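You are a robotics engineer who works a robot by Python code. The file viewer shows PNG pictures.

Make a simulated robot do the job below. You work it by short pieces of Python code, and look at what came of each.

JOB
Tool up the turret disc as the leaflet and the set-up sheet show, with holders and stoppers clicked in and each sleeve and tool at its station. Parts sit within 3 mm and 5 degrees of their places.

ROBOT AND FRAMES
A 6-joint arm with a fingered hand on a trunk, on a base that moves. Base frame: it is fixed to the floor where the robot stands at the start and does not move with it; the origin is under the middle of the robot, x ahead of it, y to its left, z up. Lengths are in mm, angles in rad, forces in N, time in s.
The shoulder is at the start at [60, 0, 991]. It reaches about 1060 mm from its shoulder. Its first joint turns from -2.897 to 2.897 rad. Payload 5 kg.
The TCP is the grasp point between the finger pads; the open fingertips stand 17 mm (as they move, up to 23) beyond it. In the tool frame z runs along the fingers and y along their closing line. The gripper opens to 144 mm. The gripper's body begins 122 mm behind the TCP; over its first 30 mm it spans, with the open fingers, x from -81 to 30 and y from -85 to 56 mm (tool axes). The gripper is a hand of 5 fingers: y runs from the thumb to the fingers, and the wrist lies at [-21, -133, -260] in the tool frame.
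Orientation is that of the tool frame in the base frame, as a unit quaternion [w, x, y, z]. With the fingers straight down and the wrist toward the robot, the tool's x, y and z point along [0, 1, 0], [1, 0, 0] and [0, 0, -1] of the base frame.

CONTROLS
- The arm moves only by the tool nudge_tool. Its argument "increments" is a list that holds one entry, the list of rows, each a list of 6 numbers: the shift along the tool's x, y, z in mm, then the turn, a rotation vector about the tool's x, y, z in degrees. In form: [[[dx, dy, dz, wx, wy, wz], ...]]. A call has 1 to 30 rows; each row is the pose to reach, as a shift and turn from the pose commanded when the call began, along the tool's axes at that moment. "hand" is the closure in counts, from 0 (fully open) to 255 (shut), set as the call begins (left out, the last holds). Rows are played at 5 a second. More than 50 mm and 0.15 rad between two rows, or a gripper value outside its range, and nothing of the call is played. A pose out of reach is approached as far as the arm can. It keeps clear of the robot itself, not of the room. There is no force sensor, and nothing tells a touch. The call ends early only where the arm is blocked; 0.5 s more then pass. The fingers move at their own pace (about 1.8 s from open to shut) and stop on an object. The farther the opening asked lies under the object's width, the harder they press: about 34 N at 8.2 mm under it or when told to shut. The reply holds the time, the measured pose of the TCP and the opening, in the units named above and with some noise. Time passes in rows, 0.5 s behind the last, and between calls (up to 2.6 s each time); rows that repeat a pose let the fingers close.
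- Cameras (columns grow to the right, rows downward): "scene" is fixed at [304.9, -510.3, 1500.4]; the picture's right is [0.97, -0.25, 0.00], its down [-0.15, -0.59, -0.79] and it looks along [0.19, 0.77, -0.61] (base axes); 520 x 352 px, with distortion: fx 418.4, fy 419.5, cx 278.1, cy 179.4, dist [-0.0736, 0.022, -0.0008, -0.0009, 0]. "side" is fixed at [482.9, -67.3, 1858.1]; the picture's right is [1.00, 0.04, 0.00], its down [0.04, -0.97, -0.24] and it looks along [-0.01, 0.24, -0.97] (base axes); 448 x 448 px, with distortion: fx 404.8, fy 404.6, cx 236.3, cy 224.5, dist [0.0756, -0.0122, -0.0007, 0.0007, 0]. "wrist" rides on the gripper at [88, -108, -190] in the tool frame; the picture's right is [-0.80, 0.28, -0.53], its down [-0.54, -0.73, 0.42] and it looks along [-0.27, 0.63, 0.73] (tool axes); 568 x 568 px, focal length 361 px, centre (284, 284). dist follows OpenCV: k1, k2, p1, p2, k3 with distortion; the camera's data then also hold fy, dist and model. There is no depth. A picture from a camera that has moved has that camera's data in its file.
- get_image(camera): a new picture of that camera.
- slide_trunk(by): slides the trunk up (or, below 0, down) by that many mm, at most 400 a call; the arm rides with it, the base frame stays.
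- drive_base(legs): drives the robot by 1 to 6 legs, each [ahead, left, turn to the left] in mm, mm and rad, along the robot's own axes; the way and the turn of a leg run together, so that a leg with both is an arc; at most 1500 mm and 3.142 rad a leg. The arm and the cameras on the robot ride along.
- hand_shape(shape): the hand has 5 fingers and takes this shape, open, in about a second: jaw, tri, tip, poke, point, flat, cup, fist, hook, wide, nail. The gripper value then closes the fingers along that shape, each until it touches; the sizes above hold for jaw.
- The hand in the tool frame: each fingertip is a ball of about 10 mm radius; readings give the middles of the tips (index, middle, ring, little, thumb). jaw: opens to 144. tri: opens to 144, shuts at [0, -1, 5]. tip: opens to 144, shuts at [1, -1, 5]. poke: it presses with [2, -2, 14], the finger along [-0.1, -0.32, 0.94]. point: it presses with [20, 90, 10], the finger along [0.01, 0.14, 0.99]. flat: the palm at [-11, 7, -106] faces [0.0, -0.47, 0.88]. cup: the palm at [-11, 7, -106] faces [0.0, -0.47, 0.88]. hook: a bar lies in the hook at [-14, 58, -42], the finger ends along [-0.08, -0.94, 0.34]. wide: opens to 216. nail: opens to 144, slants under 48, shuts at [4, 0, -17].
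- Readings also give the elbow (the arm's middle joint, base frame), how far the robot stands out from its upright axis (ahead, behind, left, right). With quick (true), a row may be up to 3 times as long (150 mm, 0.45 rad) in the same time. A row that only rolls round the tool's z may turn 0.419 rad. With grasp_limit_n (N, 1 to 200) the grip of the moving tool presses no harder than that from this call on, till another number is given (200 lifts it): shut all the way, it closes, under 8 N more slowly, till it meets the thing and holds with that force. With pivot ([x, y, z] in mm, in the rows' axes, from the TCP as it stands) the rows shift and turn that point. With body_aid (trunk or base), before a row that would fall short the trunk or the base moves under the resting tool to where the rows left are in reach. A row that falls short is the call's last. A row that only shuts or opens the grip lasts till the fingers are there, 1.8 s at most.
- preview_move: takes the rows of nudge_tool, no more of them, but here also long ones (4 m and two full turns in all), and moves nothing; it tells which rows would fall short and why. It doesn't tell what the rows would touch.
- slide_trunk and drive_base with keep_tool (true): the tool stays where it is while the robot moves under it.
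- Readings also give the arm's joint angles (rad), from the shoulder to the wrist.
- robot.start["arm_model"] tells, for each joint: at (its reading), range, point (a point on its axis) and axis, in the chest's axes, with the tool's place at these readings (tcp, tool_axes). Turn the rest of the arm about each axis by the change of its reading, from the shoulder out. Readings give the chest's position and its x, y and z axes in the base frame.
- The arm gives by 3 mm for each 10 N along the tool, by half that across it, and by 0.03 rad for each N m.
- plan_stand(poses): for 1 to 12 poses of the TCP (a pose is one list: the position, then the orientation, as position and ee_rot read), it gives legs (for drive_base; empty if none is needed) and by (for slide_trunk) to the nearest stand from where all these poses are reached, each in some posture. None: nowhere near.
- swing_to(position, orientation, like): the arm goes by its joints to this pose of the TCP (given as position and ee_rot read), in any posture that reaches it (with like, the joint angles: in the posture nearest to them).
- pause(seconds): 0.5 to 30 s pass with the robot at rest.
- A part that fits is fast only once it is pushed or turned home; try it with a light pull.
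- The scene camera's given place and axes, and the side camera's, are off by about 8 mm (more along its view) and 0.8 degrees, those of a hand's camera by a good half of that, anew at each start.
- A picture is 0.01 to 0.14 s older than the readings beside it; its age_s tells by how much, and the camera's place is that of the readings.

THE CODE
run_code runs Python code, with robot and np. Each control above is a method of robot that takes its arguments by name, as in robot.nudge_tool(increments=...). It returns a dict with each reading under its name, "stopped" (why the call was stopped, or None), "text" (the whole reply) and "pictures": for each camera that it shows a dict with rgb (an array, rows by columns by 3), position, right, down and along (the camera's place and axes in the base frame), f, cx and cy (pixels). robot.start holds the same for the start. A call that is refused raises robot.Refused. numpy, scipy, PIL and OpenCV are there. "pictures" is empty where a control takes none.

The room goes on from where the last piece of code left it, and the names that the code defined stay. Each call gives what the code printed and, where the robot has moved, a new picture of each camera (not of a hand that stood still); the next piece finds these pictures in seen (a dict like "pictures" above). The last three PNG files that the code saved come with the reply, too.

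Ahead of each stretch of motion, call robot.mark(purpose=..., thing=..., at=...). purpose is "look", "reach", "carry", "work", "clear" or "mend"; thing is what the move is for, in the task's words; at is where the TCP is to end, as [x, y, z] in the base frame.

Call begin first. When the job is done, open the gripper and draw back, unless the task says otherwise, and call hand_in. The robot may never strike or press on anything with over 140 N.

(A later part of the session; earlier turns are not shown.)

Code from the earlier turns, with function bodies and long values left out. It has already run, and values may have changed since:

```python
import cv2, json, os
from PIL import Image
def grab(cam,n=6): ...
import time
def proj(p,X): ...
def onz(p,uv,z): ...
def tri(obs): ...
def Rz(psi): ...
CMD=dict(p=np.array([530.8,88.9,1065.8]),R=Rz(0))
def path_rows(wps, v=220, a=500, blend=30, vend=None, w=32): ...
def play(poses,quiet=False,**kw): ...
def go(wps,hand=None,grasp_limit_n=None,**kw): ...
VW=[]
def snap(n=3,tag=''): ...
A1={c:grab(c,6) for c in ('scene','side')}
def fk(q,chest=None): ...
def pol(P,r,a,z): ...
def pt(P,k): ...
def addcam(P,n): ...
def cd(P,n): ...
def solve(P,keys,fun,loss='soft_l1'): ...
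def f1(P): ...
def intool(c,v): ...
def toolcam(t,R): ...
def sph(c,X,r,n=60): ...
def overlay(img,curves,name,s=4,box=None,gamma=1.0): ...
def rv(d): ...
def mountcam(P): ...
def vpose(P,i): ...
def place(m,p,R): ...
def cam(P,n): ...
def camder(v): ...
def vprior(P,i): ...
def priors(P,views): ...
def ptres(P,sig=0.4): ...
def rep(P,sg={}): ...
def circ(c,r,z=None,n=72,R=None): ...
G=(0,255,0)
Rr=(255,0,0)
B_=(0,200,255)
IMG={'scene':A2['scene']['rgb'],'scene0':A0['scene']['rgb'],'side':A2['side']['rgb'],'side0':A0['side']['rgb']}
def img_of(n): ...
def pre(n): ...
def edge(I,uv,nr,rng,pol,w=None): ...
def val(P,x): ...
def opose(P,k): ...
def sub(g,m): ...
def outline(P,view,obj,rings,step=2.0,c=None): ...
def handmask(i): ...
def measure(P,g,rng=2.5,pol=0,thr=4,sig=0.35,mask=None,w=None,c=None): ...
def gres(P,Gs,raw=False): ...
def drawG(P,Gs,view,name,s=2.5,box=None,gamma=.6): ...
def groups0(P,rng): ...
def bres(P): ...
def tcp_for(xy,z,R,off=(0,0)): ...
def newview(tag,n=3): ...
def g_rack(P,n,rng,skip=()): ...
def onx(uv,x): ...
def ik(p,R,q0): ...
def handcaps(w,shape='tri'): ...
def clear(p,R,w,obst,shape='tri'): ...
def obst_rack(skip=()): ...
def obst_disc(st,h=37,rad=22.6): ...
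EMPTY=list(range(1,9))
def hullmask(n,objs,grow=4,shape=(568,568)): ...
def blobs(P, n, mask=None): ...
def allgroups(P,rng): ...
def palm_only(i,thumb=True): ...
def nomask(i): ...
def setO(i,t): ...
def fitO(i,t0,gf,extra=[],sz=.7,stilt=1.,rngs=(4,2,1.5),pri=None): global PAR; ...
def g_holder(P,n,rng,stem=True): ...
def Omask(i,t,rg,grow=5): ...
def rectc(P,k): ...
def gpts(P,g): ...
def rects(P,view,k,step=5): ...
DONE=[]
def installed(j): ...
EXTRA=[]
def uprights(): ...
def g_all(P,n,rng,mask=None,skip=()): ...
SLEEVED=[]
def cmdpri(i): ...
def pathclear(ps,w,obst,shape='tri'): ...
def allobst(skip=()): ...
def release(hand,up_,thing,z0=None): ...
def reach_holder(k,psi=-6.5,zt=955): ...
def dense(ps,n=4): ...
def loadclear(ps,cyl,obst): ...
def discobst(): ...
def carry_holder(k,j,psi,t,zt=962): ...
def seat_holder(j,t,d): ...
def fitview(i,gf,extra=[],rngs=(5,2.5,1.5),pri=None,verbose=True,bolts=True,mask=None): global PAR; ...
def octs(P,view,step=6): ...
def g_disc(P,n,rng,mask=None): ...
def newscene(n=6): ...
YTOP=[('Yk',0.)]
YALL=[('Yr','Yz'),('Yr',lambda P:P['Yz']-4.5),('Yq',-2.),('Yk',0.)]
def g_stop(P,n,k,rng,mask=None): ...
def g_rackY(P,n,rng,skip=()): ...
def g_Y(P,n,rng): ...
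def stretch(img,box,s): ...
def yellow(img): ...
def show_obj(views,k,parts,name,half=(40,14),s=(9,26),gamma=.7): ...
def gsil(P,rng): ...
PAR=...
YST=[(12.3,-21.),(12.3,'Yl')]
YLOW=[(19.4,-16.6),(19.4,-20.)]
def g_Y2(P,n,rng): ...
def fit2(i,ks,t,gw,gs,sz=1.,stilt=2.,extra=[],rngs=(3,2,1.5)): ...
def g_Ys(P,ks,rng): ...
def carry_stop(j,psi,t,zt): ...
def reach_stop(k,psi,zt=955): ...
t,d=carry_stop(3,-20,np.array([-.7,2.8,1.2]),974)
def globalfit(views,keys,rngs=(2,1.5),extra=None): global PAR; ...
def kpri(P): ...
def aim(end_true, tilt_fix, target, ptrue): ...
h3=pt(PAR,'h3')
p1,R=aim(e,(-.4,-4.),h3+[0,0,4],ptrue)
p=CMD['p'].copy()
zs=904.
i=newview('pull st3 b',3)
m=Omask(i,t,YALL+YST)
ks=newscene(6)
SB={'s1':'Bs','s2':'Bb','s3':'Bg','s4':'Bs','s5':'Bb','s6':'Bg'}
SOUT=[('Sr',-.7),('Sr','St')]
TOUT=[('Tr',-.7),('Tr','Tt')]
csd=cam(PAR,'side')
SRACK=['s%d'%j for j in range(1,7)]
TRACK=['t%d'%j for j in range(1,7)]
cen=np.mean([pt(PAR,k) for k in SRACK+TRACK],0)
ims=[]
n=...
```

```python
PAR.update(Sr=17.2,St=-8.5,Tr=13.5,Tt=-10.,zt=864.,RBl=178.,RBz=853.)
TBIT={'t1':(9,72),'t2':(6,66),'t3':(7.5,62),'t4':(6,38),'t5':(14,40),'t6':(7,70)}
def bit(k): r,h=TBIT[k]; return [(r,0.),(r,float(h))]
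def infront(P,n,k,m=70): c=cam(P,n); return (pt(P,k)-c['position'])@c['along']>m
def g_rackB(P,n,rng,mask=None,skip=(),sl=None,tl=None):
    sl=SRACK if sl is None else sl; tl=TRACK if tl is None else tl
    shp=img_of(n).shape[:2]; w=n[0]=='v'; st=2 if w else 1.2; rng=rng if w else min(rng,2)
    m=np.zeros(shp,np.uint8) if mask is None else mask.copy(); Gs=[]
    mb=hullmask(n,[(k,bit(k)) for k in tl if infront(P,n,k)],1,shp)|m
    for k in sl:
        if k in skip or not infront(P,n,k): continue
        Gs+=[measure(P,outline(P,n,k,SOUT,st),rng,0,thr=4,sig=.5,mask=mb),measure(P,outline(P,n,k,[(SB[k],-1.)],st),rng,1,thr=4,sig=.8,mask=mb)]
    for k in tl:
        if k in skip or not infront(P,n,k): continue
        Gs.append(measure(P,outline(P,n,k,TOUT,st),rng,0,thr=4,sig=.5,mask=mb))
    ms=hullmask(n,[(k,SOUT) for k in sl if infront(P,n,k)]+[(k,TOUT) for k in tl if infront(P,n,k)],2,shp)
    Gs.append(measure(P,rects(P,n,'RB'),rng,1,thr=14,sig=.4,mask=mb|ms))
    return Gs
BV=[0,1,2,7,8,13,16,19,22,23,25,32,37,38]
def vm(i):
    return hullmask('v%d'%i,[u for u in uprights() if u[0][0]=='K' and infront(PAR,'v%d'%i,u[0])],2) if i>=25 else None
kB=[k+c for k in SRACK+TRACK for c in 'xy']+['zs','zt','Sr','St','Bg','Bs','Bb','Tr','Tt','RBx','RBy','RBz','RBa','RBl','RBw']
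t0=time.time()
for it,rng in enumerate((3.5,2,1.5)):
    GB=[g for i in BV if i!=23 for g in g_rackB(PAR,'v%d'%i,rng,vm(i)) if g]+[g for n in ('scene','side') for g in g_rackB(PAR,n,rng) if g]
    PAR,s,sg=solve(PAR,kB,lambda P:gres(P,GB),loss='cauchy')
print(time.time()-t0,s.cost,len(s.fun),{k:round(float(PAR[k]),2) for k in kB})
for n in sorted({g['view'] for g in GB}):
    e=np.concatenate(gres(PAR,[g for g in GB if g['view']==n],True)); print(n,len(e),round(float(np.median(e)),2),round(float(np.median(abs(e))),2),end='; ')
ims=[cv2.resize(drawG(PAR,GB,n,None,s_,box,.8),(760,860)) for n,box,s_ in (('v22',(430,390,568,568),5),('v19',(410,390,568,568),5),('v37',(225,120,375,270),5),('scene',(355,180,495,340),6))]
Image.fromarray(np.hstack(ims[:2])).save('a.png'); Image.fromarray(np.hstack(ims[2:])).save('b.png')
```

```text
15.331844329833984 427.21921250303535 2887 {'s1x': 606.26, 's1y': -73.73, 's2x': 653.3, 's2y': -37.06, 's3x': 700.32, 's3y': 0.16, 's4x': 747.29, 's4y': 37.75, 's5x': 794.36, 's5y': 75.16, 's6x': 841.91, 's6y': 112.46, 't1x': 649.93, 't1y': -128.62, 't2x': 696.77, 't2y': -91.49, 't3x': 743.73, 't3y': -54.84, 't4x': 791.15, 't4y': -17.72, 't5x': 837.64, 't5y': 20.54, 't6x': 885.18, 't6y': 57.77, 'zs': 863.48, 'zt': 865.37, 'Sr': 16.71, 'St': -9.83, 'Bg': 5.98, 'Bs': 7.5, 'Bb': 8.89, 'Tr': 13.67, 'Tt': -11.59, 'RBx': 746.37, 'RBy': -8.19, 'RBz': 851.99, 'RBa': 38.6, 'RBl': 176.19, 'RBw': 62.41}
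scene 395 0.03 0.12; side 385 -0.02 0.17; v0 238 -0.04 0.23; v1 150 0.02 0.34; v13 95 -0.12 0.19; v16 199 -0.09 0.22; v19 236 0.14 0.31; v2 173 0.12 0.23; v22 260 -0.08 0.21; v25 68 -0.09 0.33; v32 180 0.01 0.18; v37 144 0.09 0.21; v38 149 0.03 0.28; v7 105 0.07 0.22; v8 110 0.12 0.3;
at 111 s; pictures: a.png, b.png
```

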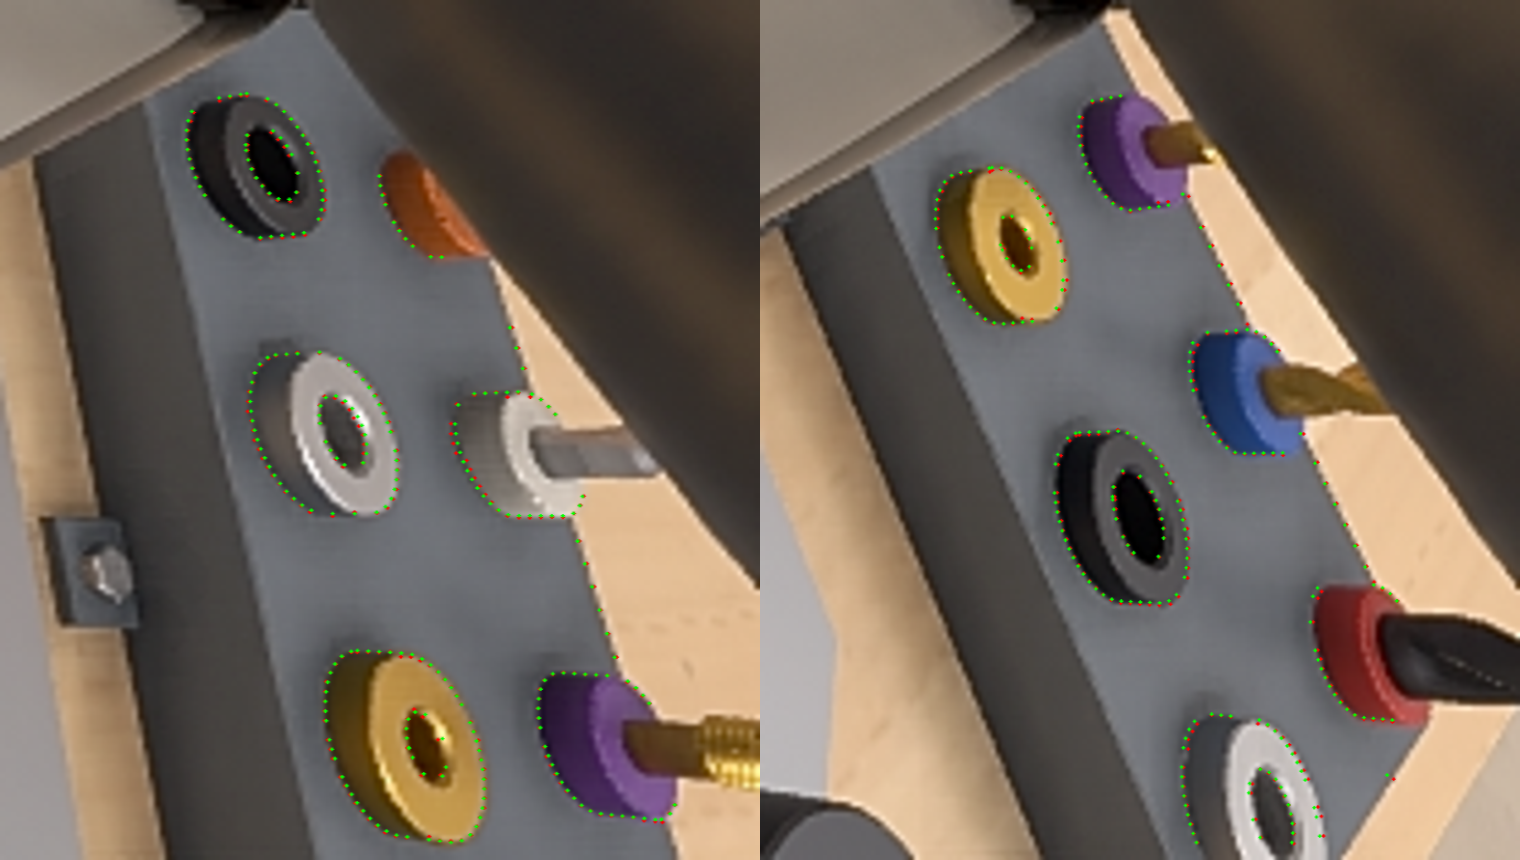

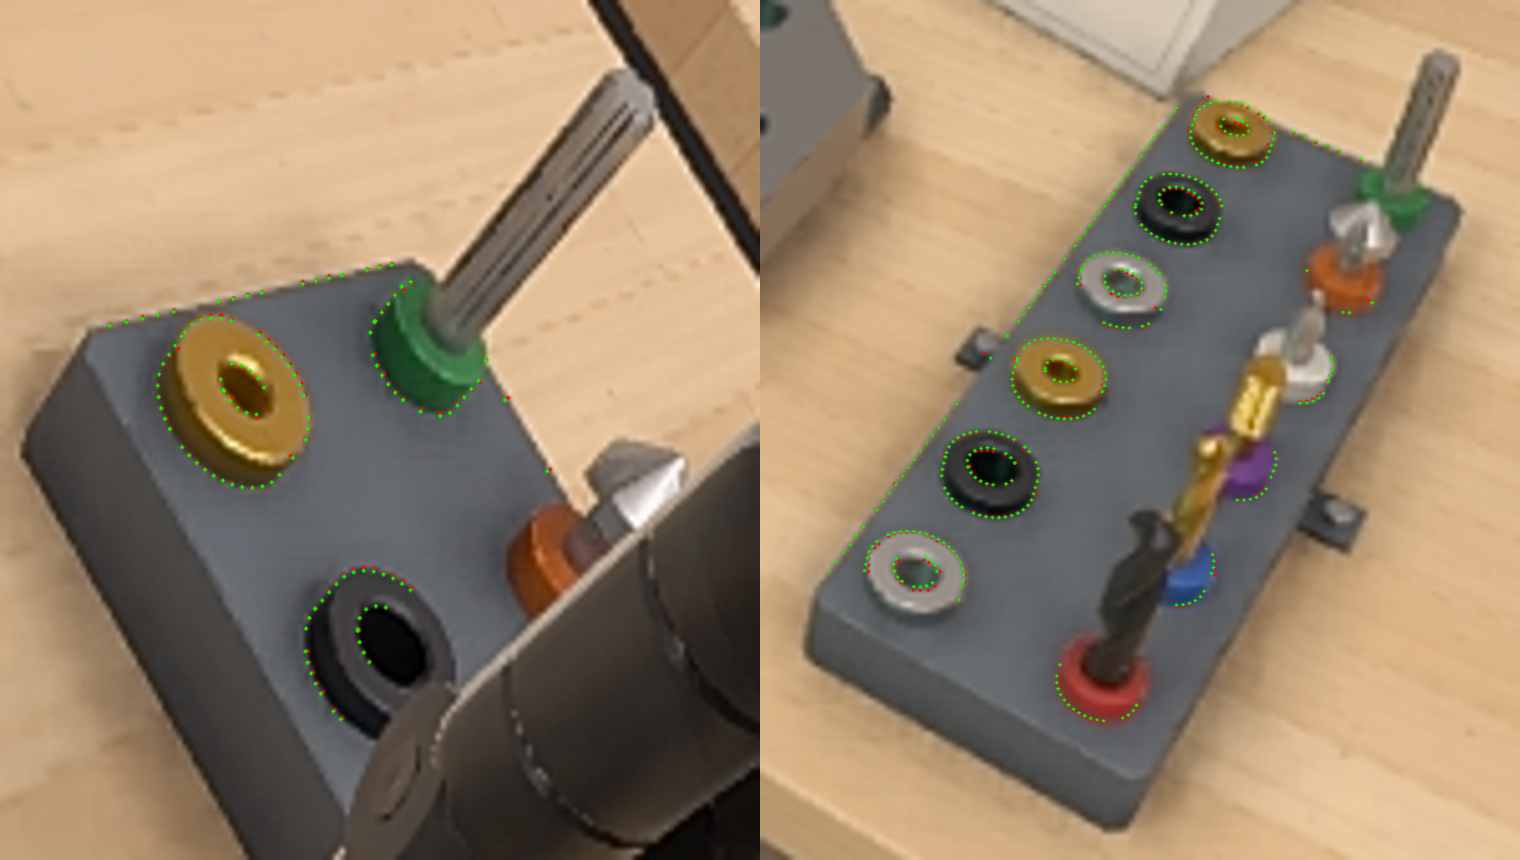

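```python
def handov(n,i,box,s):
    p,R=vpose(PAR,i); P_,r_=handcaps(VW[i]['w']); c=cam(PAR,n); X=p+P_@R.T
    return overlay(img_of(n),[(proj(c,sph(c,X[k],r_[k],16)),(0,255,0)) for k in range(len(X)-36) if k%8 in(0,7)],None,s,box,.6)
IMG['sceneA']=A1['scene']['rgb']; IMG['side1']=grab('side',6)['rgb']
a=handov(ks,41,(300,120,400,220),7); b=handov('scene',2,(200,70,300,170),7); c=handov('sceneA',1,(240,70,340,170),7); d=handov('side1',41,(250,185,350,285),7)
Image.fromarray(np.vstack([np.hstack([a,b]),np.hstack([c,d])])).save('a.png')
# leaflet plane
LF1=pt(PAR,'lf1'); LFT,_=tri([(cam(PAR,'side'),np.array([1164,48])/3),(cam(PAR,'scene'),np.array([1061,114])/3)])
LF2,e=tri([(cam(PAR,'v0'),np.array([857/4,170+131/4])),(cam(PAR,'side'),np.array([1142,712])/3),(cam(PAR,'v37'),np.array([416,357])/2)]); print(LF1,LF2,LFT,e)
LFP=np.array([LF1+(LF2-LF1)*a_+(LFT-LF1)*b_ for a_ in np.linspace(0,1,60) for b_ in np.linspace(0,1,45)])
from scipy.spatial import cKDTree
LFK=cKDTree(LFP)
def leafclear(p,R,w):
    P_,r_=handcaps(w); P_=np.r_[P_,[[88,-108,-190],[-21,-133,-260],[-70,35,-125],[20,35,-125]]]; r_=np.r_[r_,30,60,22,22]
    return round(float((LFK.query(p+P_@R.T)[0]-r_).min()),1)
def obstB(skip=()):
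    o={k:(*pt(PAR,k)[:2],16.7,PAR['zs']) for k in SRACK if k not in skip}
    for k in TRACK:
        if k not in skip: o[k]=(*pt(PAR,k)[:2],13.7,PAR['zt']); o[k+'b']=(*pt(PAR,k)[:2],TBIT[k][0],PAR['zt']+TBIT[k][1])
    return o
for k in SRACK:
    print(k,[(psi,clear(tcp_for(pt(PAR,k),868,Rz(psi),(0,1.5)),Rz(psi),40,obstB((k,))),leafclear(tcp_for(pt(PAR,k),868,Rz(psi)),Rz(psi),40)) for psi in (-40,-28,-15,-6,3,12,25,52,62,72,84)])
```

```text
Traceback (most recent call last):
  File "code64", line 6, in <module>
    a=handov(ks,41,(300,120,400,220),7); b=handov('scene',2,(200,70,300,170),7); c=handov('sceneA',1,(240,70,340,170),7); d=handov('side1',41,(250,185,350,285),7)
                                                                                   ~~~~~~^^^^^^^^^^^^^^^^^^^^^^^^^^^^^^^
  File "code64", line 3, in handov
    p,R=vpose(PAR,i); P_,r_=handcaps(VW[i]['w']); c=cam(PAR,n); X=p+P_@R.T
                                                    ~~~^^^^^^^
  File "code12", line 12, in cam
    n=n.rstrip('0123456789'); q=adj(A0[n],cd(P,n)); return q
                                    ~~^^^
KeyError: 'sceneA'
at 111 s; pictures: none, as the robot has not moved
```

```python
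IMG['scene2']=A1['scene']['rgb']
a=handov(ks,41,(300,120,400,220),7); b=handov('scene',2,(200,70,300,170),7); c=handov('scene2',1,(240,70,340,170),7); d=handov('side1',41,(250,185,350,285),7)
Image.fromarray(np.vstack([np.hstack([a,b]),np.hstack([c,d])])).save('a.png')
LF1=pt(PAR,'lf1'); LFT,_=tri([(cam(PAR,'side'),np.array([1164,48])/3),(cam(PAR,'scene'),np.array([1061,114])/3)])
LF2,e=tri([(cam(PAR,'v0'),np.array([857/4,170+131/4])),(cam(PAR,'side'),np.array([1142,712])/3),(cam(PAR,'v37'),np.array([416,357])/2)]); print(LF1,LF2,LFT,e)
LFP=np.array([LF1+(LF2-LF1)*a_+(LFT-LF1)*b_ for a_ in np.linspace(0,1,60) for b_ in np.linspace(0,1,45)])
from scipy.spatial import cKDTree
LFK=cKDTree(LFP)
def leafclear(p,R,w):
    P_,r_=handcaps(w); P_=np.r_[P_,[[88,-108,-190],[-21,-133,-260],[-70,35,-125],[20,35,-125]]]; r_=np.r_[r_,30,60,22,22]
    return round(float((LFK.query(p+P_@R.T)[0]-r_).min()),1)
def obstB(skip=()):
    o={k:(*pt(PAR,k)[:2],16.7,PAR['zs']) for k in SRACK if k not in skip}
    for k in TRACK:
        if k not in skip: o[k]=(*pt(PAR,k)[:2],13.7,PAR['zt']); o[k+'b']=(*pt(PAR,k)[:2],TBIT[k][0],PAR['zt']+TBIT[k][1])
    return o
for k in SRACK:
    print(k,[(psi,*clear(tcp_for(pt(PAR,k),868,Rz(psi),(0,1.5)),Rz(psi),40,obstB((k,))),leafclear(tcp_for(pt(PAR,k),868,Rz(psi)),Rz(psi),40)) for psi in (-40,-28,-15,-6,3,12,25,52,62,72,84)])
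```

```text
[659.33 546.95 825.7 ] [853.56 177.   826.27] [ 793.02  618.64 1083.85] [array([ 0.45, -0.65]), array([-0.38,  0.4 ]), array([-0.98, -0.11])]
s1 [(-40, -19.0, 't1b', 330.7), (-28, -5.9, 't1b', 321.4), (-15, 0.5, 't1b', 308.8), (-6, -1.7, 't1b', 300.2), (3, -4.3, 't1b', 292.9), (12, -10.9, 't1b', 287.2), (25, -13.2, 't1b', 282.1), (52, -7.9, 't1b', 273.1), (62, -5.4, 's2', 273.6), (72, -2.8, 's2', 277.0), (84, 4.1, 's2', 284.6)]
s2 [(-40, -16.5, 't2b', 273.1), (-28, -3.3, 't2b', 264.9), (-15, 5.3, 't2', 254.4), (-6, -1.7, 't3b', 245.5), (3, -1.9, 't3b', 237.9), (12, -8.1, 't2b', 231.8), (25, -10.7, 't2b', 226.1), (52, -5.5, 's3', 216.8), (62, -5.4, 's3', 216.9), (72, -2.8, 's3', 220.0), (84, 4.1, 's3', 227.3)]
s3 [(-40, -17.4, 't3b', 216.1), (-28, -4.2, 't3b', 209.5), (-15, 5.9, 't3', 199.4), (-6, 0.2, 't4b', 192.7), (3, -0.1, 's4', 185.2), (12, -7.1, 't3b', 178.5), (25, -11.7, 't3b', 171.9), (52, -5.8, 't3b', 162.4), (62, -5.4, 's4', 161.9), (72, -2.8, 's4', 164.4), (84, 4.0, 's4', 171.3)]
s4 [(-40, -15.4, 't4b', 161.0), (-28, -2.0, 't4b', 154.6), (-15, -0.0, 't5b', 146.7), (-6, -8.1, 't5b', 140.1), (3, -8.8, 't5b', 134.3), (12, -3.0, 's5', 128.8), (25, -3.6, 's5', 121.0), (52, -5.5, 's5', 111.1), (62, -5.4, 's5', 109.7), (72, -2.8, 's5', 111.8), (84, 4.1, 's5', 118.3)]
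s5 [(-40, -24.2, 't5b', 110.5), (-28, -10.5, 't5b', 104.4), (-15, 3.3, 't5b', 97.7), (-6, -0.7, 't6b', 93.5), (3, -1.3, 't6b', 87.4), (12, -2.9, 's6', 81.4), (25, -3.4, 's6', 72.3), (52, -5.4, 's6', 61.7), (62, -5.2, 's6', 58.4), (72, -2.4, 's6', 59.7), (84, 4.6, 's6', 66.4)]
s6 [(-40, -17.2, 't6b', 56.1), (-28, -4.0, 't6b', 61.8), (-15, 2.9, 't6b', 58.7), (-6, 0.3, 't6b', 53.7), (3, -2.2, 't6b', 48.9), (12, -9.3, 't6b', 44.0), (25, -11.5, 't6b', 32.4), (52, -6.2, 't6b', 15.6), (62, -0.7, 't6b', 11.4), (72, 8.2, 't6b', 7.7), (84, 15.4, 't5b', 14.6)]
at 111 s; pictures: a.png
```

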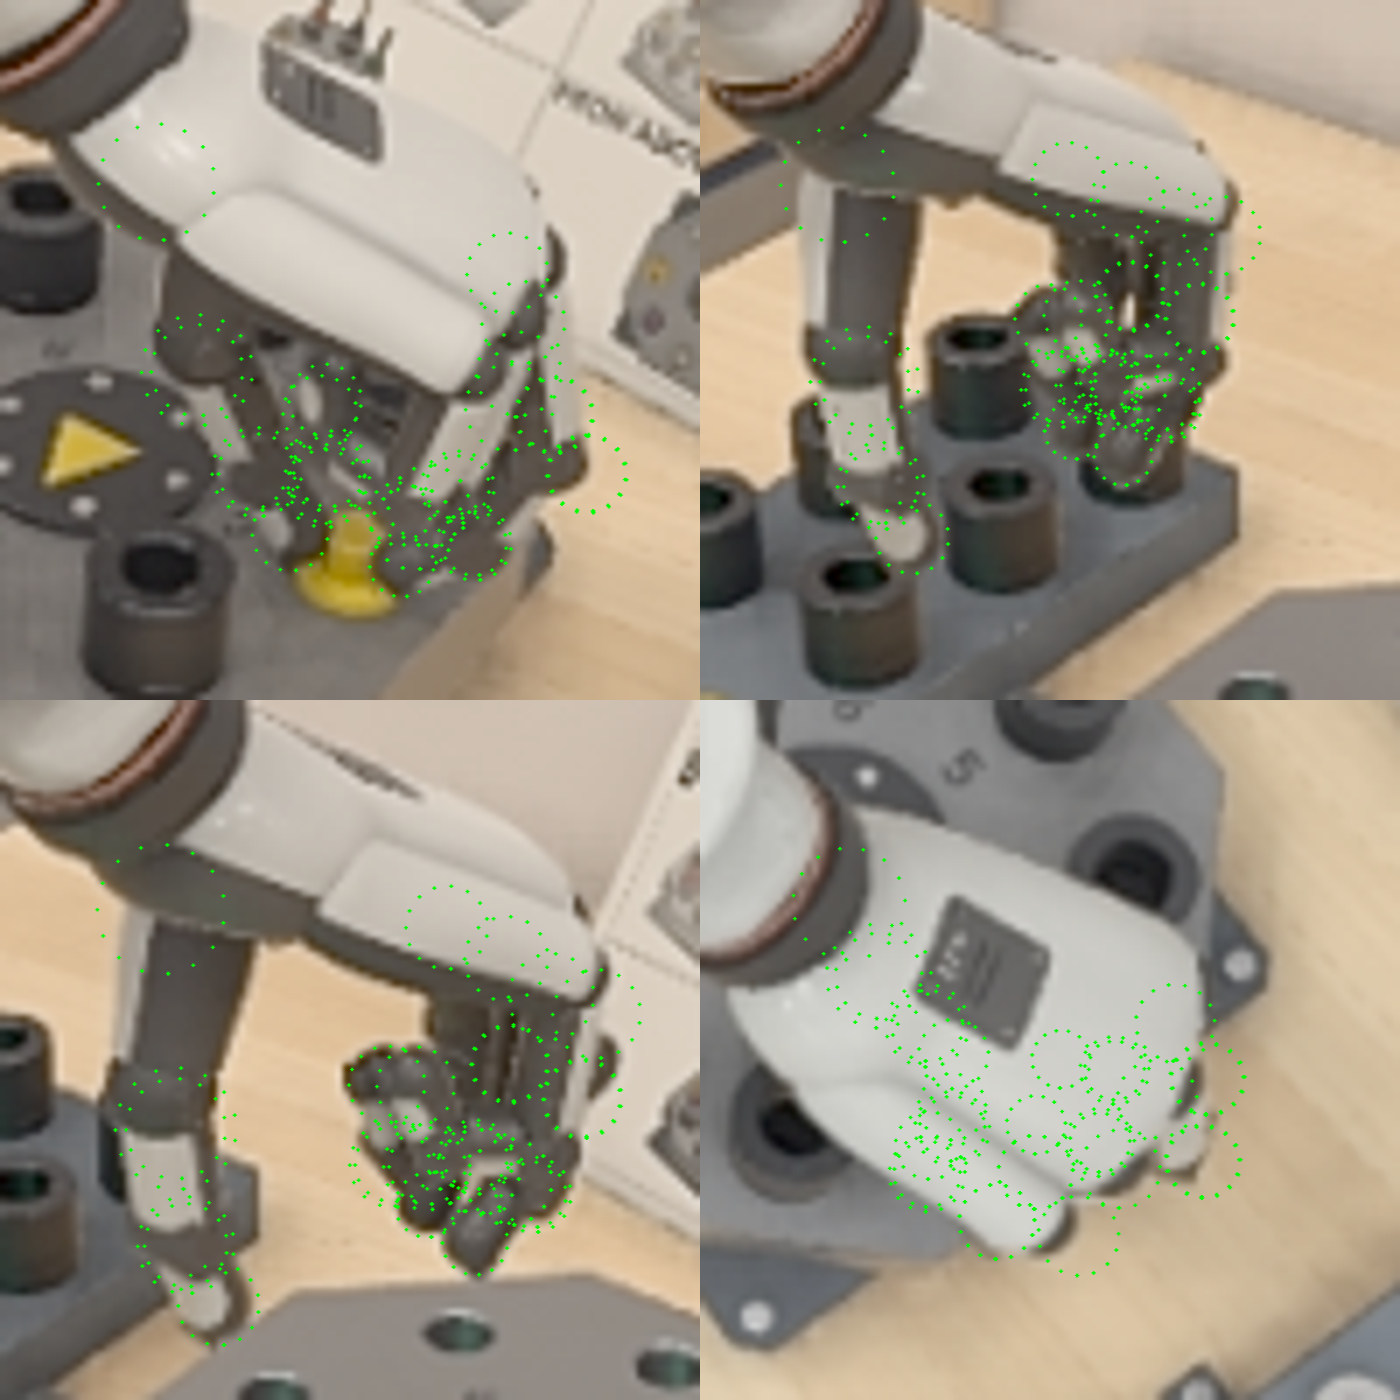

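```python
def handcaps(w,shape='tri'):
    a=w/2+10; C=[]
    ch=lambda pts:[(np.array(pts[i][:3],float),np.array(pts[i+1][:3],float),max(pts[i][3],pts[i+1][3]) if i else pts[0][3]+.5) for i in range(len(pts)-1)]
    C+=ch([(12.3,a,5.5,9.3),(12.3,a+17,-7,10.5),(13,53+a*.37,-36,11.5),(12,42,-90,12)])
    C+=ch([(-12.7,a,5.5,9.3),(-12.7,a+21,-5,10.5),(-13,58+a*.37,-34,11.5),(-13,45,-90,12)])
    C+=ch([(0,-a-1,4,11.5),(0,-a-12,-21,12.5),(0,-42-a*.35,-61,14),(0,-60,-130,17)])
    C+=ch([(-36,-10,-78,10),(-37,-10,-55,11),(-38,17,-43,12),(-38,40,-90,12)])
    C+=ch([(-52,-12,-86,10),(-56,-14,-64,11),(-60,9,-53,12),(-64,32,-98,12)])
    P=[];Rr_=[]
    for A,B,r in C:
        for t in np.linspace(0,1,8): P.append(A+(B-A)*t);Rr_.append(r)
    for x in np.linspace(-70,22,6):
        for y in np.linspace(-50,40,6): P.append([x,y,-118+(y-7)*.53]);Rr_.append(12)
    return np.array(P),np.array(Rr_)
for k in SRACK:
    print(k,[(psi,*clear(tcp_for(pt(PAR,k),868,Rz(psi),(0,1.5)),Rz(psi),40,obstB((k,)))) for psi in (-24,-20,-16,-12,-8,-4,0,4,90,100,110)])
for j in (1,5,4,8,2,6):
    o=allobst(('st%d'%j,)); o={k:(v[0],v[1],22.6,v[3]) for k,v in o.items()}; o.update({'sl%d'%q:(*pt(PAR,'K%d'%q)[:2],16.7,PAR['zK']+11.3) for q in DONE if q!=j})
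    print(j,[(psi,*clear(tcp_for(pt(PAR,'K%d'%j),PAR['zK']+16,Rz(psi),(0,1.5)),Rz(psi),42,o)) for psi in (-45,-30,-15,-6,5,15,25)])
print(ik(np.array([842,112,868.]),Rz(-14),VW[41]['q']),ik(np.array([606,-73,868.]),Rz(-14),VW[41]['q']))
```

```text
s1 [(-24, -1.6, 't1b'), (-20, 2.7, 't1b'), (-16, 5.6, 't1'), (-12, 3.9, 't1b'), (-8, 2.5, 't1b'), (-4, 1.7, 't1b'), (0, 1.2, 's2'), (4, -0.4, 's2'), (90, 8.0, 's2'), (100, 8.2, 't1b'), (110, -0.9, 't1b')]
s2 [(-24, 0.5, 't2'), (-20, 2.6, 't2'), (-16, 5.2, 't2'), (-12, 7.8, 't1b'), (-8, 5.7, 's3'), (-4, 3.6, 's3'), (0, 1.7, 's3'), (4, 0.0, 's3'), (90, 8.0, 's3'), (100, 11.1, 't2b'), (110, 2.3, 't2b')]
s3 [(-24, 0.1, 't3b'), (-20, 3.1, 't3'), (-16, 5.7, 't3'), (-12, 8.2, 's4'), (-8, 6.1, 's4'), (-4, 3.9, 's4'), (0, 2.0, 's4'), (4, 0.3, 's4'), (90, 8.0, 's4'), (100, 9.6, 't3b'), (110, 0.9, 't3b')]
s4 [(-24, 1.4, 't4'), (-20, 2.2, 't5b'), (-16, 3.4, 't5b'), (-12, 2.6, 't5b'), (-8, -0.3, 't5b'), (-4, -2.2, 't5b'), (0, -2.9, 't5b'), (4, -2.2, 't5b'), (90, 8.1, 's5'), (100, 13.7, 's5'), (110, 9.5, 't4b')]
s5 [(-24, -6.1, 't5b'), (-20, -1.8, 't5b'), (-16, 2.2, 't5b'), (-12, 6.2, 't5b'), (-8, 6.0, 's6'), (-4, 3.9, 's6'), (0, 1.9, 's6'), (4, 0.2, 's6'), (90, 8.6, 's6'), (100, 7.7, 't5b'), (110, 0.5, 't5b')]
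s6 [(-24, 0.4, 't6b'), (-20, 2.8, 't6'), (-16, 5.5, 't6'), (-12, 6.2, 't6b'), (-8, 4.9, 't6b'), (-4, 4.0, 't6b'), (0, 3.4, 't6b'), (4, 3.5, 't6b'), (90, 15.4, 't5b'), (100, 9.9, 't6b'), (110, 1.0, 't6b')]
1 [(-45, 6.4, 'sl2'), (-30, 6.1, 'sl2'), (-15, 2.1, 'sl2'), (-6, 3.3, 'sl2'), (5, 8.4, 'sl2'), (15, 15.4, 'sl2'), (25, 22.1, 'st2')]
5 [(-45, 5.5, 'sl4'), (-30, 12.5, 'st6'), (-15, 14.1, 'st6'), (-6, 16.6, 'st6'), (5, 20.9, 'st6'), (15, 25.8, 'st6'), (25, 31.1, 'st6')]
4 [(-45, 18.8, 'st5'), (-30, 25.8, 'st5'), (-15, 34.0, 'st5'), (-6, 39.1, 'st5'), (5, 45.3, 'st5'), (15, 40.9, 'st5'), (25, 35.5, 'st5')]
8 [(-45, 5.6, 'sl1'), (-30, 15.6, 'sl1'), (-15, 24.3, 'st1'), (-6, 28.6, 'st1'), (5, 34.3, 'st1'), (15, 39.8, 'st1'), (25, 45.0, 'sl1')]
2 [(-45, 14.7, 'st1'), (-30, 12.6, 'st1'), (-15, 14.1, 'st1'), (-6, 16.5, 'st1'), (5, 20.8, 'st1'), (15, 25.7, 'st1'), (25, 31.0, 'st1')]
6 [(-45, 6.2, 'sl5'), (-30, 5.7, 'sl5'), (-15, 1.9, 'sl5'), (-6, 3.2, 'sl5'), (5, 8.4, 'sl5'), (15, 15.5, 'sl5'), (25, 22.0, 'st5')]
(array([-0.19,  0.71,  0.  ,  1.21, -0.62,  0.77,  0.5 ]), np.float64(0.0), np.float64(55.71909453627038)) (array([ 0.15,  0.07,  0.  ,  2.14, -0.29,  0.34,  0.19]), np.float64(0.0), np.float64(27.003944852745413))
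at 111 s; pictures: none, as the robot has not moved
```

```python
def obst_all(skip=()):
    o=allobst(skip); o.update(obstB(skip))
    o.update({'sl%d'%q:(*pt(PAR,'K%d'%q)[:2],16.7,PAR['zK']+11.3) for q in SLEEVED if 'sl%d'%q not in skip})
    o.update({k:(*pt(PAR,k)[:2],11,PAR[k+'z']) for k in ('Z3','Z7') if k not in skip})
    for j,k in TOOLED.items():
        if 'tool%d'%j not in skip: o['tool%d'%j]=(*pt(PAR,'K%d'%j)[:2],13.7,PAR['zK']+24.5); o['bit%d'%j]=(*pt(PAR,'K%d'%j)[:2],TBIT[k][0],PAR['zK']+24.5+TBIT[k][1])
    return o
TOOLED={}
def g_full(P,n,rng,mask=None,skip=()):
    m=np.zeros((568,568),np.uint8) if mask is None else mask
    m2=m|hullmask(n,[u for u in uprights() if infront(P,n,u[0])],2)
    c=cam(P,n); dm=np.zeros((568,568),np.uint8); A=np.array([pt(P,'o%d'%j) for j in range(1,9)]); A=np.r_[A,A-[0,0,55]]
    if ((A-c['position'])@c['along']).min()>20: cv2.fillConvexPoly(dm,cv2.convexHull(np.clip(proj(c,A),-5000,5000).astype(np.int32)),1)
    return g_all(P,n,rng,m,skip)+g_rackB(P,n,rng,m2|dm,skip)
release(186,48,'stopper at station 3')
def reach_B(k,psi,z,zt,off,w,thing,hand=None,zslow=25):
    R=Rz(psi); tg=tcp_for(pt(PAR,k),z,R,off)-[.2,.2,0]; a=CMD['p']
    wps=[([tg[0],tg[1],zt],R),(tg+[0,0,zslow],R,150),(tg,R,70)]
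    if a[2]<zt-12: wps=[([a[0],a[1],zt],CMD['R'],160)]+wps
    ps=path_rows(wps,blend=28)
    cl=pathclear(dense(ps),w,obst_all((k,k+'b'))); print('clearance',cl,min(leafclear(p,R_,w) for p,R_ in ps)); assert cl[0]>2.5
    robot.mark(purpose='reach',thing=thing,at=[float(x) for x in tg]); r=play(ps,**({'hand':hand} if hand else {}))
    i=newview('around '+k,3); Gs=fitview(i,g_full,pri=cmdpri(i)); p,Rv=vpose(PAR,i); t=Rv.T@(pt(PAR,k)-p); print(k,'in tool',t)
    drawG(PAR,Gs,'v%d'%i,'a.png',2); drawG(PAR,Gs,'v%d'%i,'b.png',7,(200,290,350,440))
    return i,t
i,t=reach_B('s3',-13,882,962,(-.3,1.8),40,'gold sleeve')
ks=newscene(8); show_obj(['v34',ks],'Z7',((YLOW,G),(YTOP,Rr)),'c.png',(48,14),gamma=.6)
```

```text
t 113.4 pos [617.8, 148.0, 953.7] err [-0.61 -0.86 -0.3 ] rot err [-0.27  0.17 -0.05] w 39.5 stopped None chest [1.4, -0.4, 990.9]
  tips [[12.1, 29.1, 6.3], [-11.9, 29.1, 5.4], [-36.1, -9.2, -77.7], [-52.4, -12.2, -87.6], [-0.4, -31.0, 4.3]] q [-0.407, 0.045, 0.0, 1.962, -0.958, 0.824, 1.018]
clearance (12.1, 't3b') 202.7
t 115.7 pos [698.6, -0.3, 882.1] err [ 0.16 -0.96  0.1 ] rot err [-0.14  0.18 -0.24] w 39.5 stopped None chest [1.3, 0.5, 991.0]
  tips [[12.1, 29.1, 6.3], [-11.9, 29.1, 5.4], [-36.1, -9.2, -77.7], [-52.4, -12.2, -87.6], [-0.4, -31.0, 4.3]] q [-0.019, 0.271, 0.0, 1.841, -0.497, 0.49, 0.417]
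view 42 cam in tool [  90.05 -107.77 -189.12] [-0.7967, 0.2842, -0.5335, -0.543, -0.7242, 0.4251, -0.2655, 0.6283, 0.7312]
v42 pts 521 bolts 0 0.00 rms 0.36 true [699.73   0.03 882.58] -cmd [ 1.29 -0.63  0.58] [ 0.15  0.05 -0.16] -read [1.13 0.33 0.48] -camder [ 0.1  -1.84  1.35] sig [0.05 0.05 0.06 0.05 0.04 0.02]
s3 in tool [ 0.22  0.57 19.1 ]
at 116 s; pictures: scene, wrist, side, a.png, b.png, c.png
```

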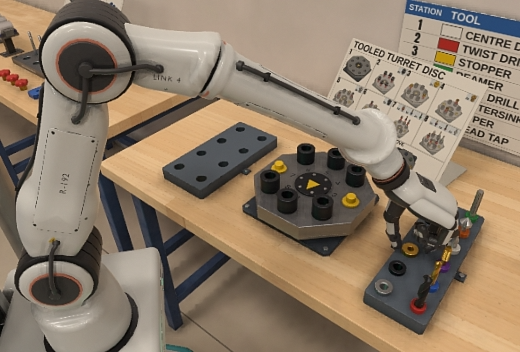

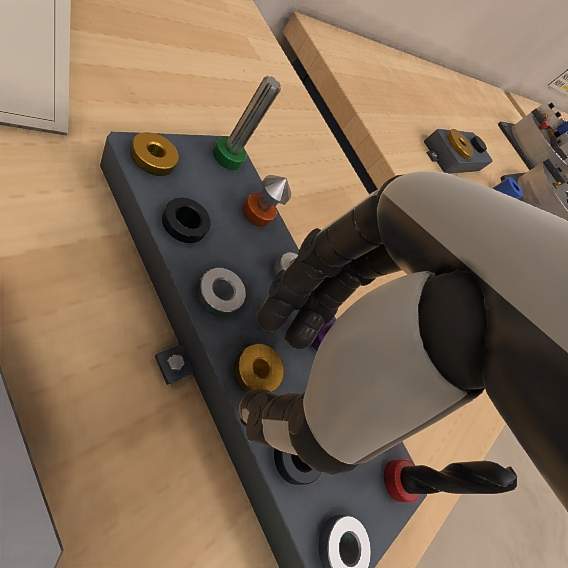

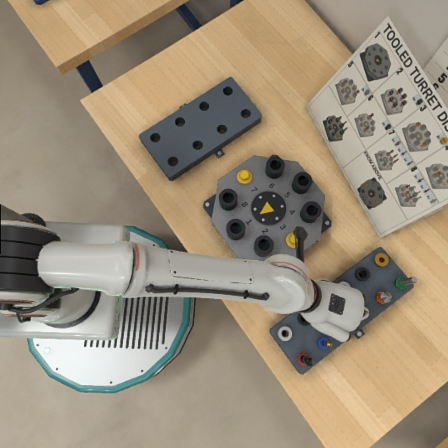

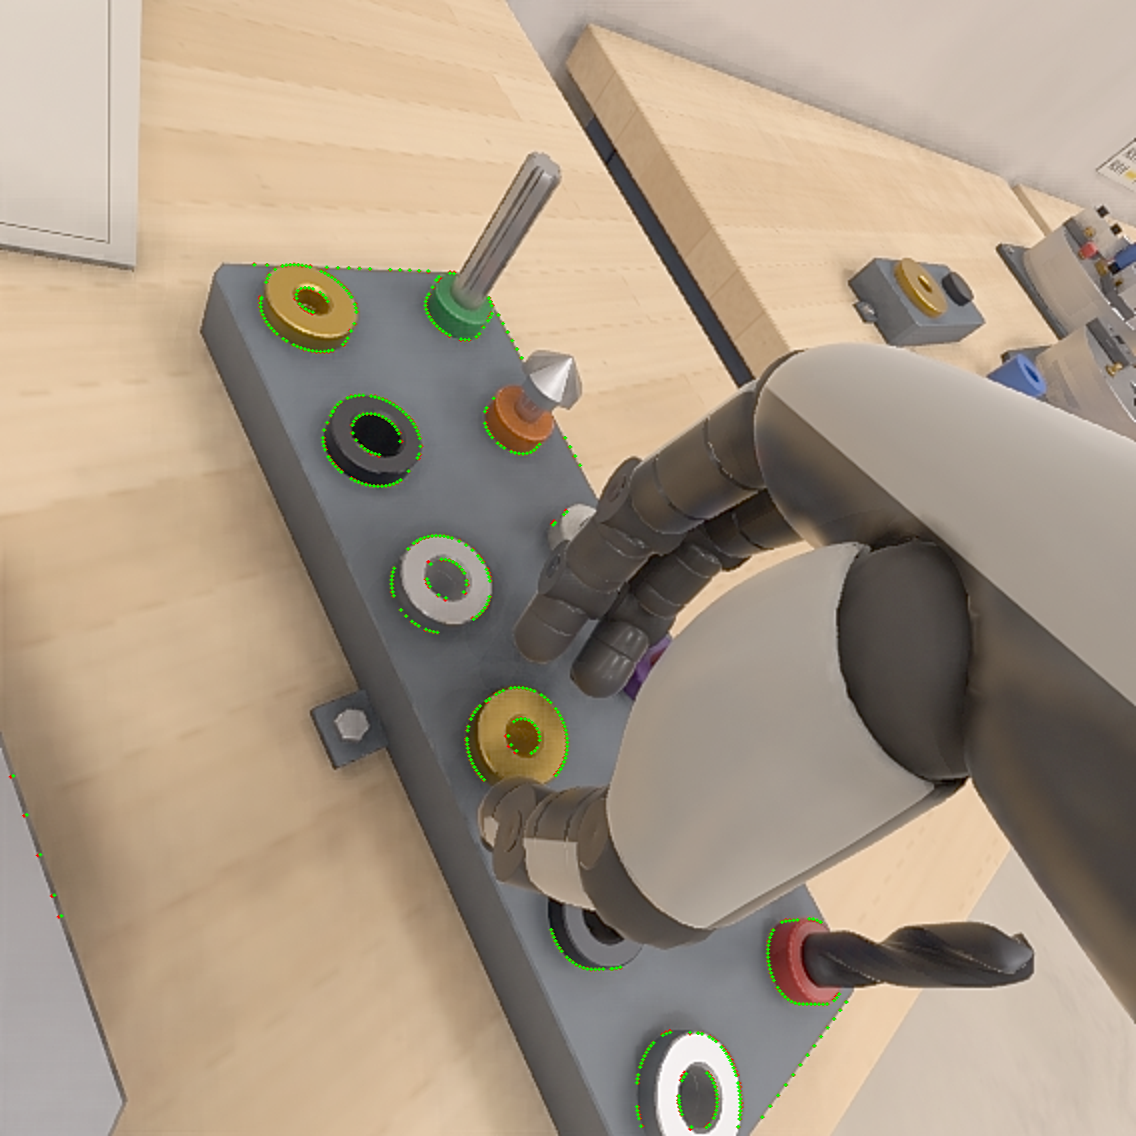

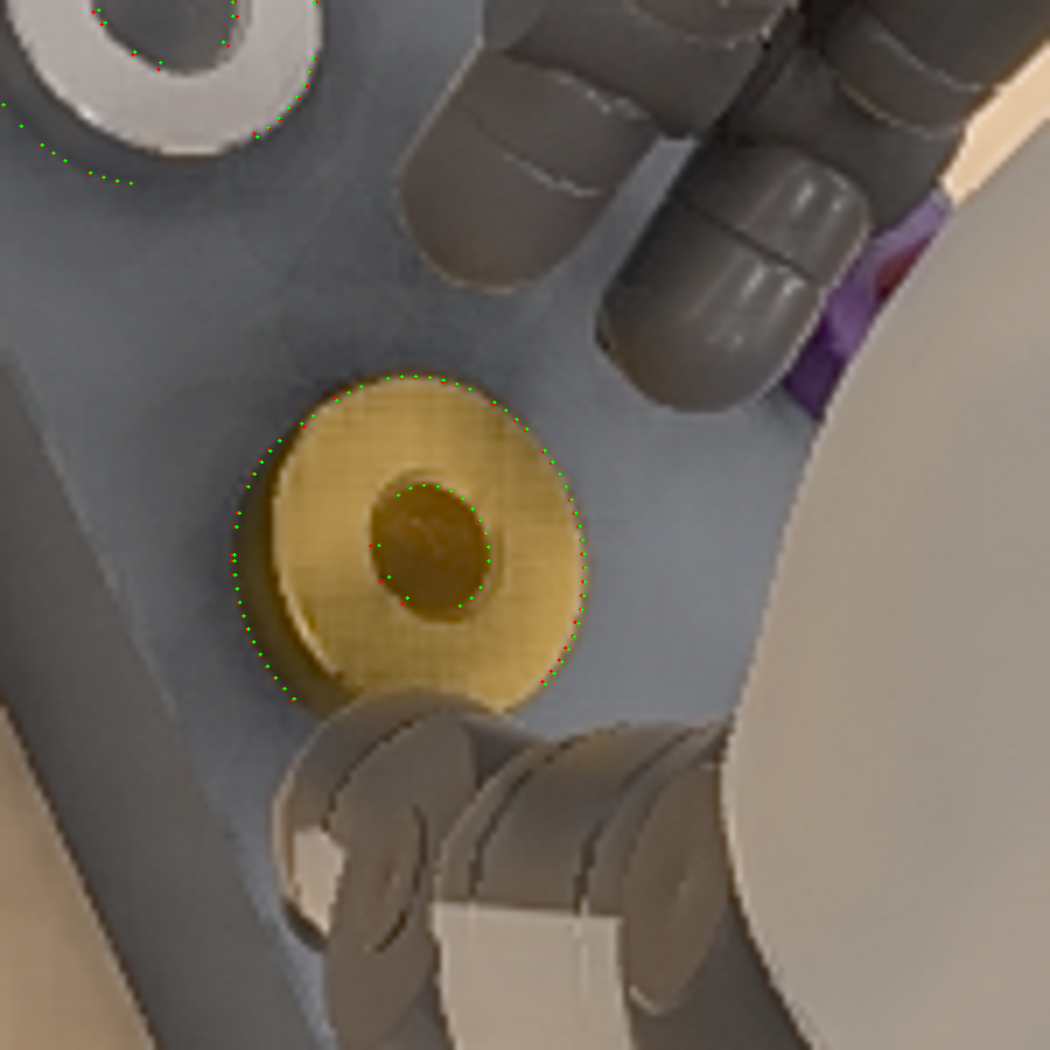

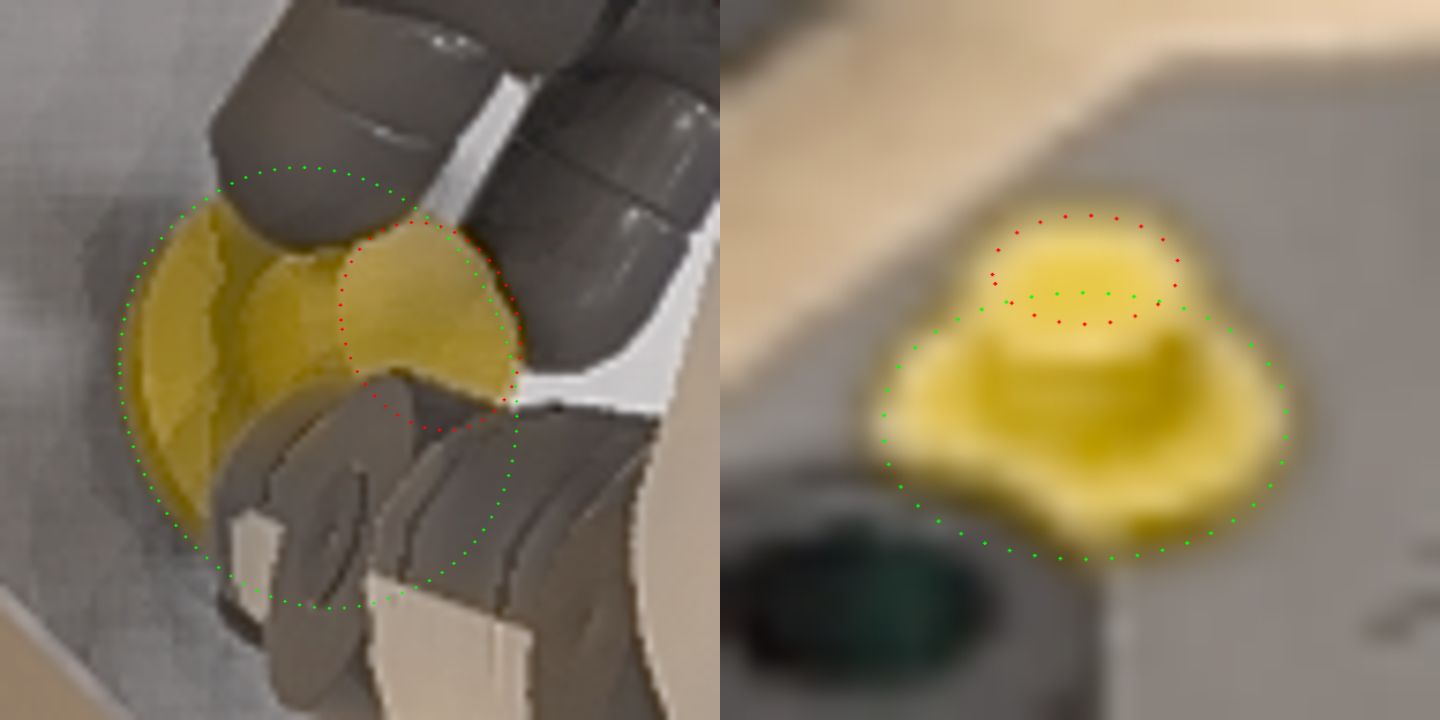

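```python
R=CMD['R']; p=CMD['p']+R@np.array([t[0]+.3,t[1]-1.8,t[2]-4.5])
r=go([(p,R)],v=45)
i=newview('down s3',2); Gs=fitview(i,g_full); p_,Rv=vpose(PAR,i); t=Rv.T@(pt(PAR,'s3')-p_); print('in tool',t)
r=play([(p,R)],hand=228,grasp_limit_n=16)
i=newview('grasp s3',3); Gs=fitview(i,lambda P,n,rng:g_full(P,n,rng,skip=('s3',))); p_,Rv=vpose(PAR,i); t=Rv.T@(pt(PAR,'s3')-p_); print('in tool',t)
ks=newscene(6); show_obj(['v%d'%i,ks],'s3',((SOUT,G),([('Bg',-1.)],Rr)),'b.png',(48,18),gamma=.7)
```

```text
t 116.7 pos [699.6, 0.0, 870.5] err [ 2.24 -1.44  3.1 ] rot err [-0.04 -0.32 -0.24] w 39.9 stopped None chest [1.1, 0.5, 991.1]
  tips [[12.1, 29.1, 6.3], [-11.9, 29.1, 5.4], [-36.1, -9.2, -77.7], [-52.4, -12.2, -87.6], [-0.4, -31.0, 4.3]] q [-0.019, 0.281, 0.0, 1.862, -0.52, 0.449, 0.466]
view 43 cam in tool [  88.15 -108.19 -189.55] [-0.7948, 0.2847, -0.536, -0.5447, -0.7242, 0.423, -0.2678, 0.6281, 0.7306]
v43 pts 531 bolts 0 0.00 rms 0.34 true [698.92   0.83 870.23] -cmd [ 1.56 -0.61  2.83] [ 0.17 -0.32 -0.19] -read [-0.68  0.83 -0.27] -camder [-0.69  0.98 -0.09] sig [0.04 0.05 0.06 0.05 0.04 0.02]
in tool [-0.36  1.49  6.75]
t 117.4 pos [697.7, 0.7, 870.2] err [ 0.34 -0.74  2.8 ] rot err [-0.07  0.09 -0.07] w 29.8 stopped None chest [1.0, 0.5, 991.0]
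  tips [[13.6, 23.1, 5.8], [-11.7, 23.1, 5.1], [-35.5, -9.8, -79.8], [-51.2, -10.8, -88.9], [0.0, -25.5, 4.2]] q [-0.021, 0.283, 0.0, 1.859, -0.513, 0.459, 0.452]
view 44 cam in tool [  89.39 -107.81 -189.31] [-0.7975, 0.2825, -0.5331, -0.5405, -0.7271, 0.4233, -0.268, 0.6257, 0.7326]
v44 pts 466 bolts 0 0.00 rms 0.35 true [698.32   1.01 870.26] -cmd [ 0.96 -0.43  2.86] [ 0.09  0.01 -0.22] -read [0.62 0.31 0.06] -camder [ 0.63 -0.97  0.96] sig [0.05 0.05 0.06 0.05 0.04 0.02]
in tool [-0.38  2.14  6.78]
at 117 s; pictures: scene, wrist, side, b.png
```

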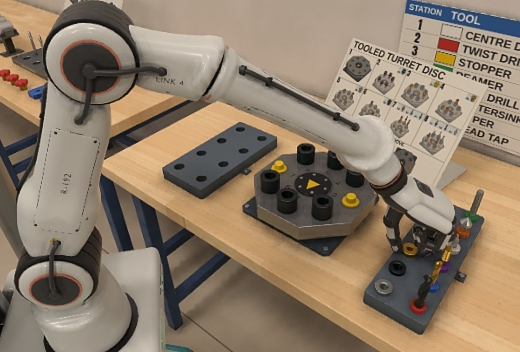

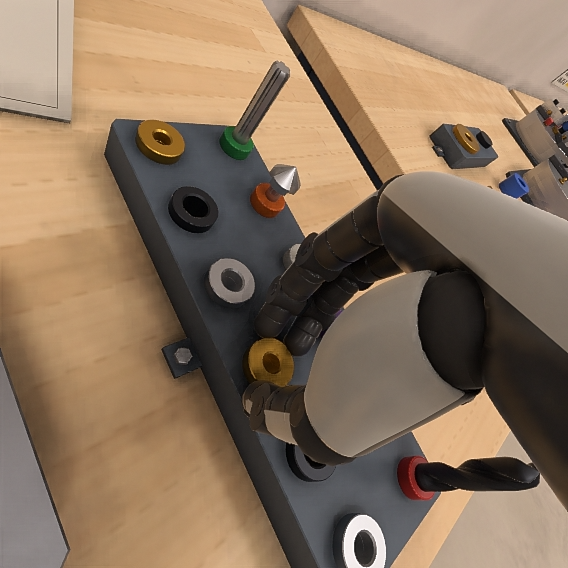

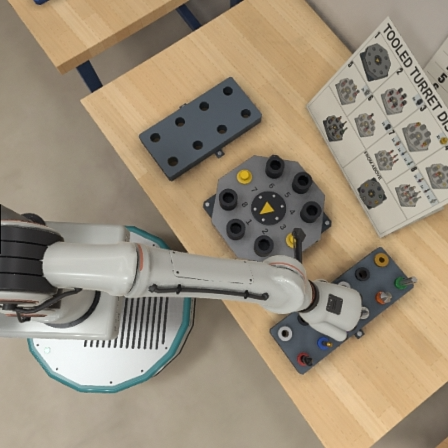

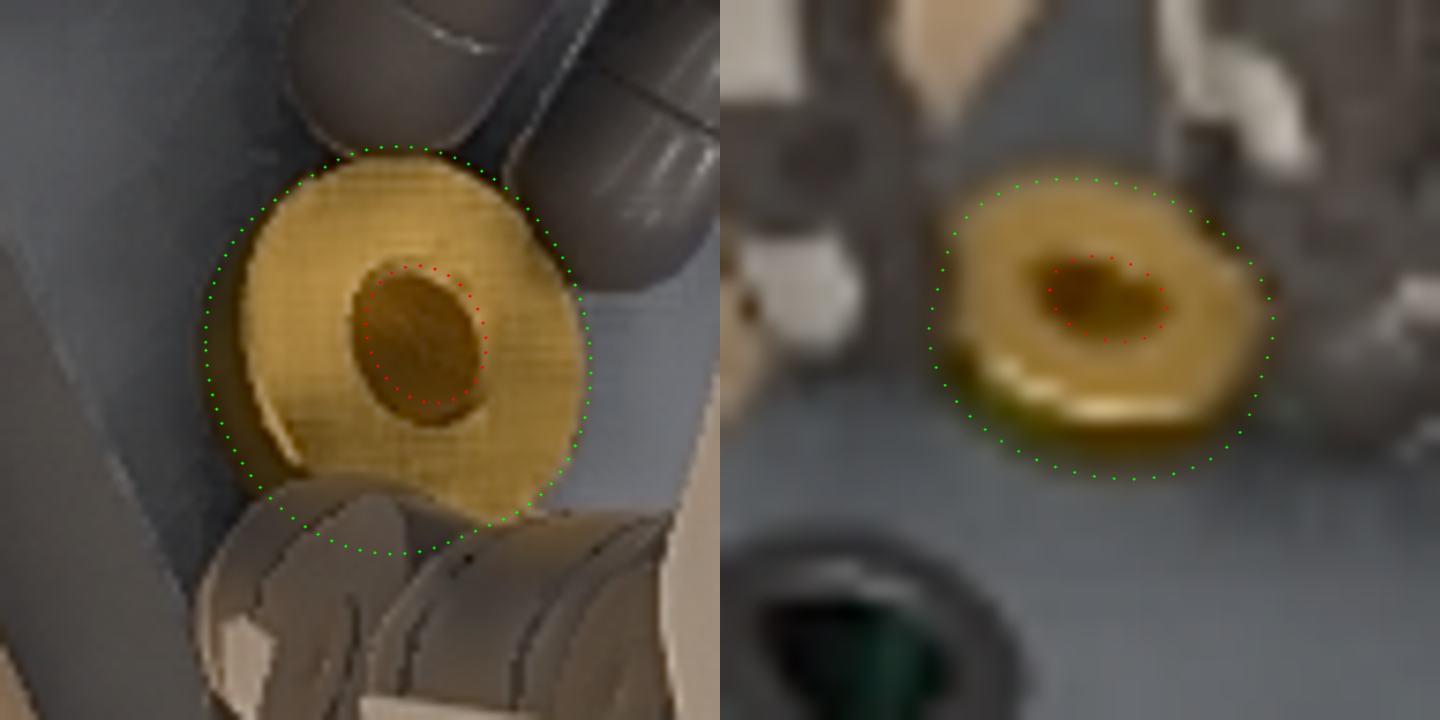

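```python
robot.mark(purpose='carry',thing='gold sleeve to station 1',at=[float(pt(PAR,'K1')[0]),float(pt(PAR,'K1')[1]),938.])
a=CMD['p'].copy(); r=go([(a+[0,0,12],R,35),(a+[0,0,50],R,90)])
SRACK.remove('s3'); PAR.update(Ss=12.2,Sl=-38.)
SBODY=[('Ss',-11.),('Ss','Sl')]
def g_S(P,n,rng,bore='Bg'):
    i=int(n[1:]); Gs=[]
    with nomask(i):
        Gs.append(measure(P,outline(P,n,'O',[('Sr',-.7)]),rng,0,thr=5,sig=.4))
        g=outline(P,n,'O',[(bore,-1.)]); Gs.append(measure(P,sub(g,g['nr']@[.85,-.5]>-.3),rng,1,thr=3,sig=.5))
    return Gs
i=newview('lift s3',4); n='v%d'%i; m=Omask(i,t,SOUT+SBODY); Gs=fitview(i,lambda P,n,rng:g_full(P,n,rng,m)); setO(i,t); ks=newscene(8)
show_obj([n,ks],'O',((SOUT,G),([('Bg',-1.)],Rr),(SBODY,(255,255,255))),'b.png',(48,18),gamma=.7)
```

```text
t 118.9 pos [697.6, 1.5, 917.0] err [ 0.24  0.06 -0.4 ] rot err [-0.23  0.11 -0.07] w 14.7 stopped None chest [1.3, 0.5, 990.9]
  tips [[12.2, 17.4, 6.4], [-13.6, 16.8, 4.9], [-34.8, -10.8, -78.9], [-51.0, -11.8, -89.3], [-0.3, -19.1, 4.4]] q [-0.021, 0.227, 0.0, 1.808, -0.471, 0.576, 0.34]
view 45 cam in tool [  89.46 -107.38 -190.39] [-0.797, 0.2819, -0.5341, -0.5409, -0.7267, 0.4236, -0.2687, 0.6265, 0.7317]
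v45 pts 463 bolts 0 0.00 rms 0.37 true [697.85   0.67 916.86] -cmd [ 0.49 -0.77 -0.55] [ 0.19  0.09 -0.19] -read [ 0.25 -0.83 -0.14] -camder [-0.35 -1.86 -0.53] sig [0.08 0.09 0.08 0.07 0.06 0.02]
at 119 s; pictures: scene, wrist, side, b.png
```

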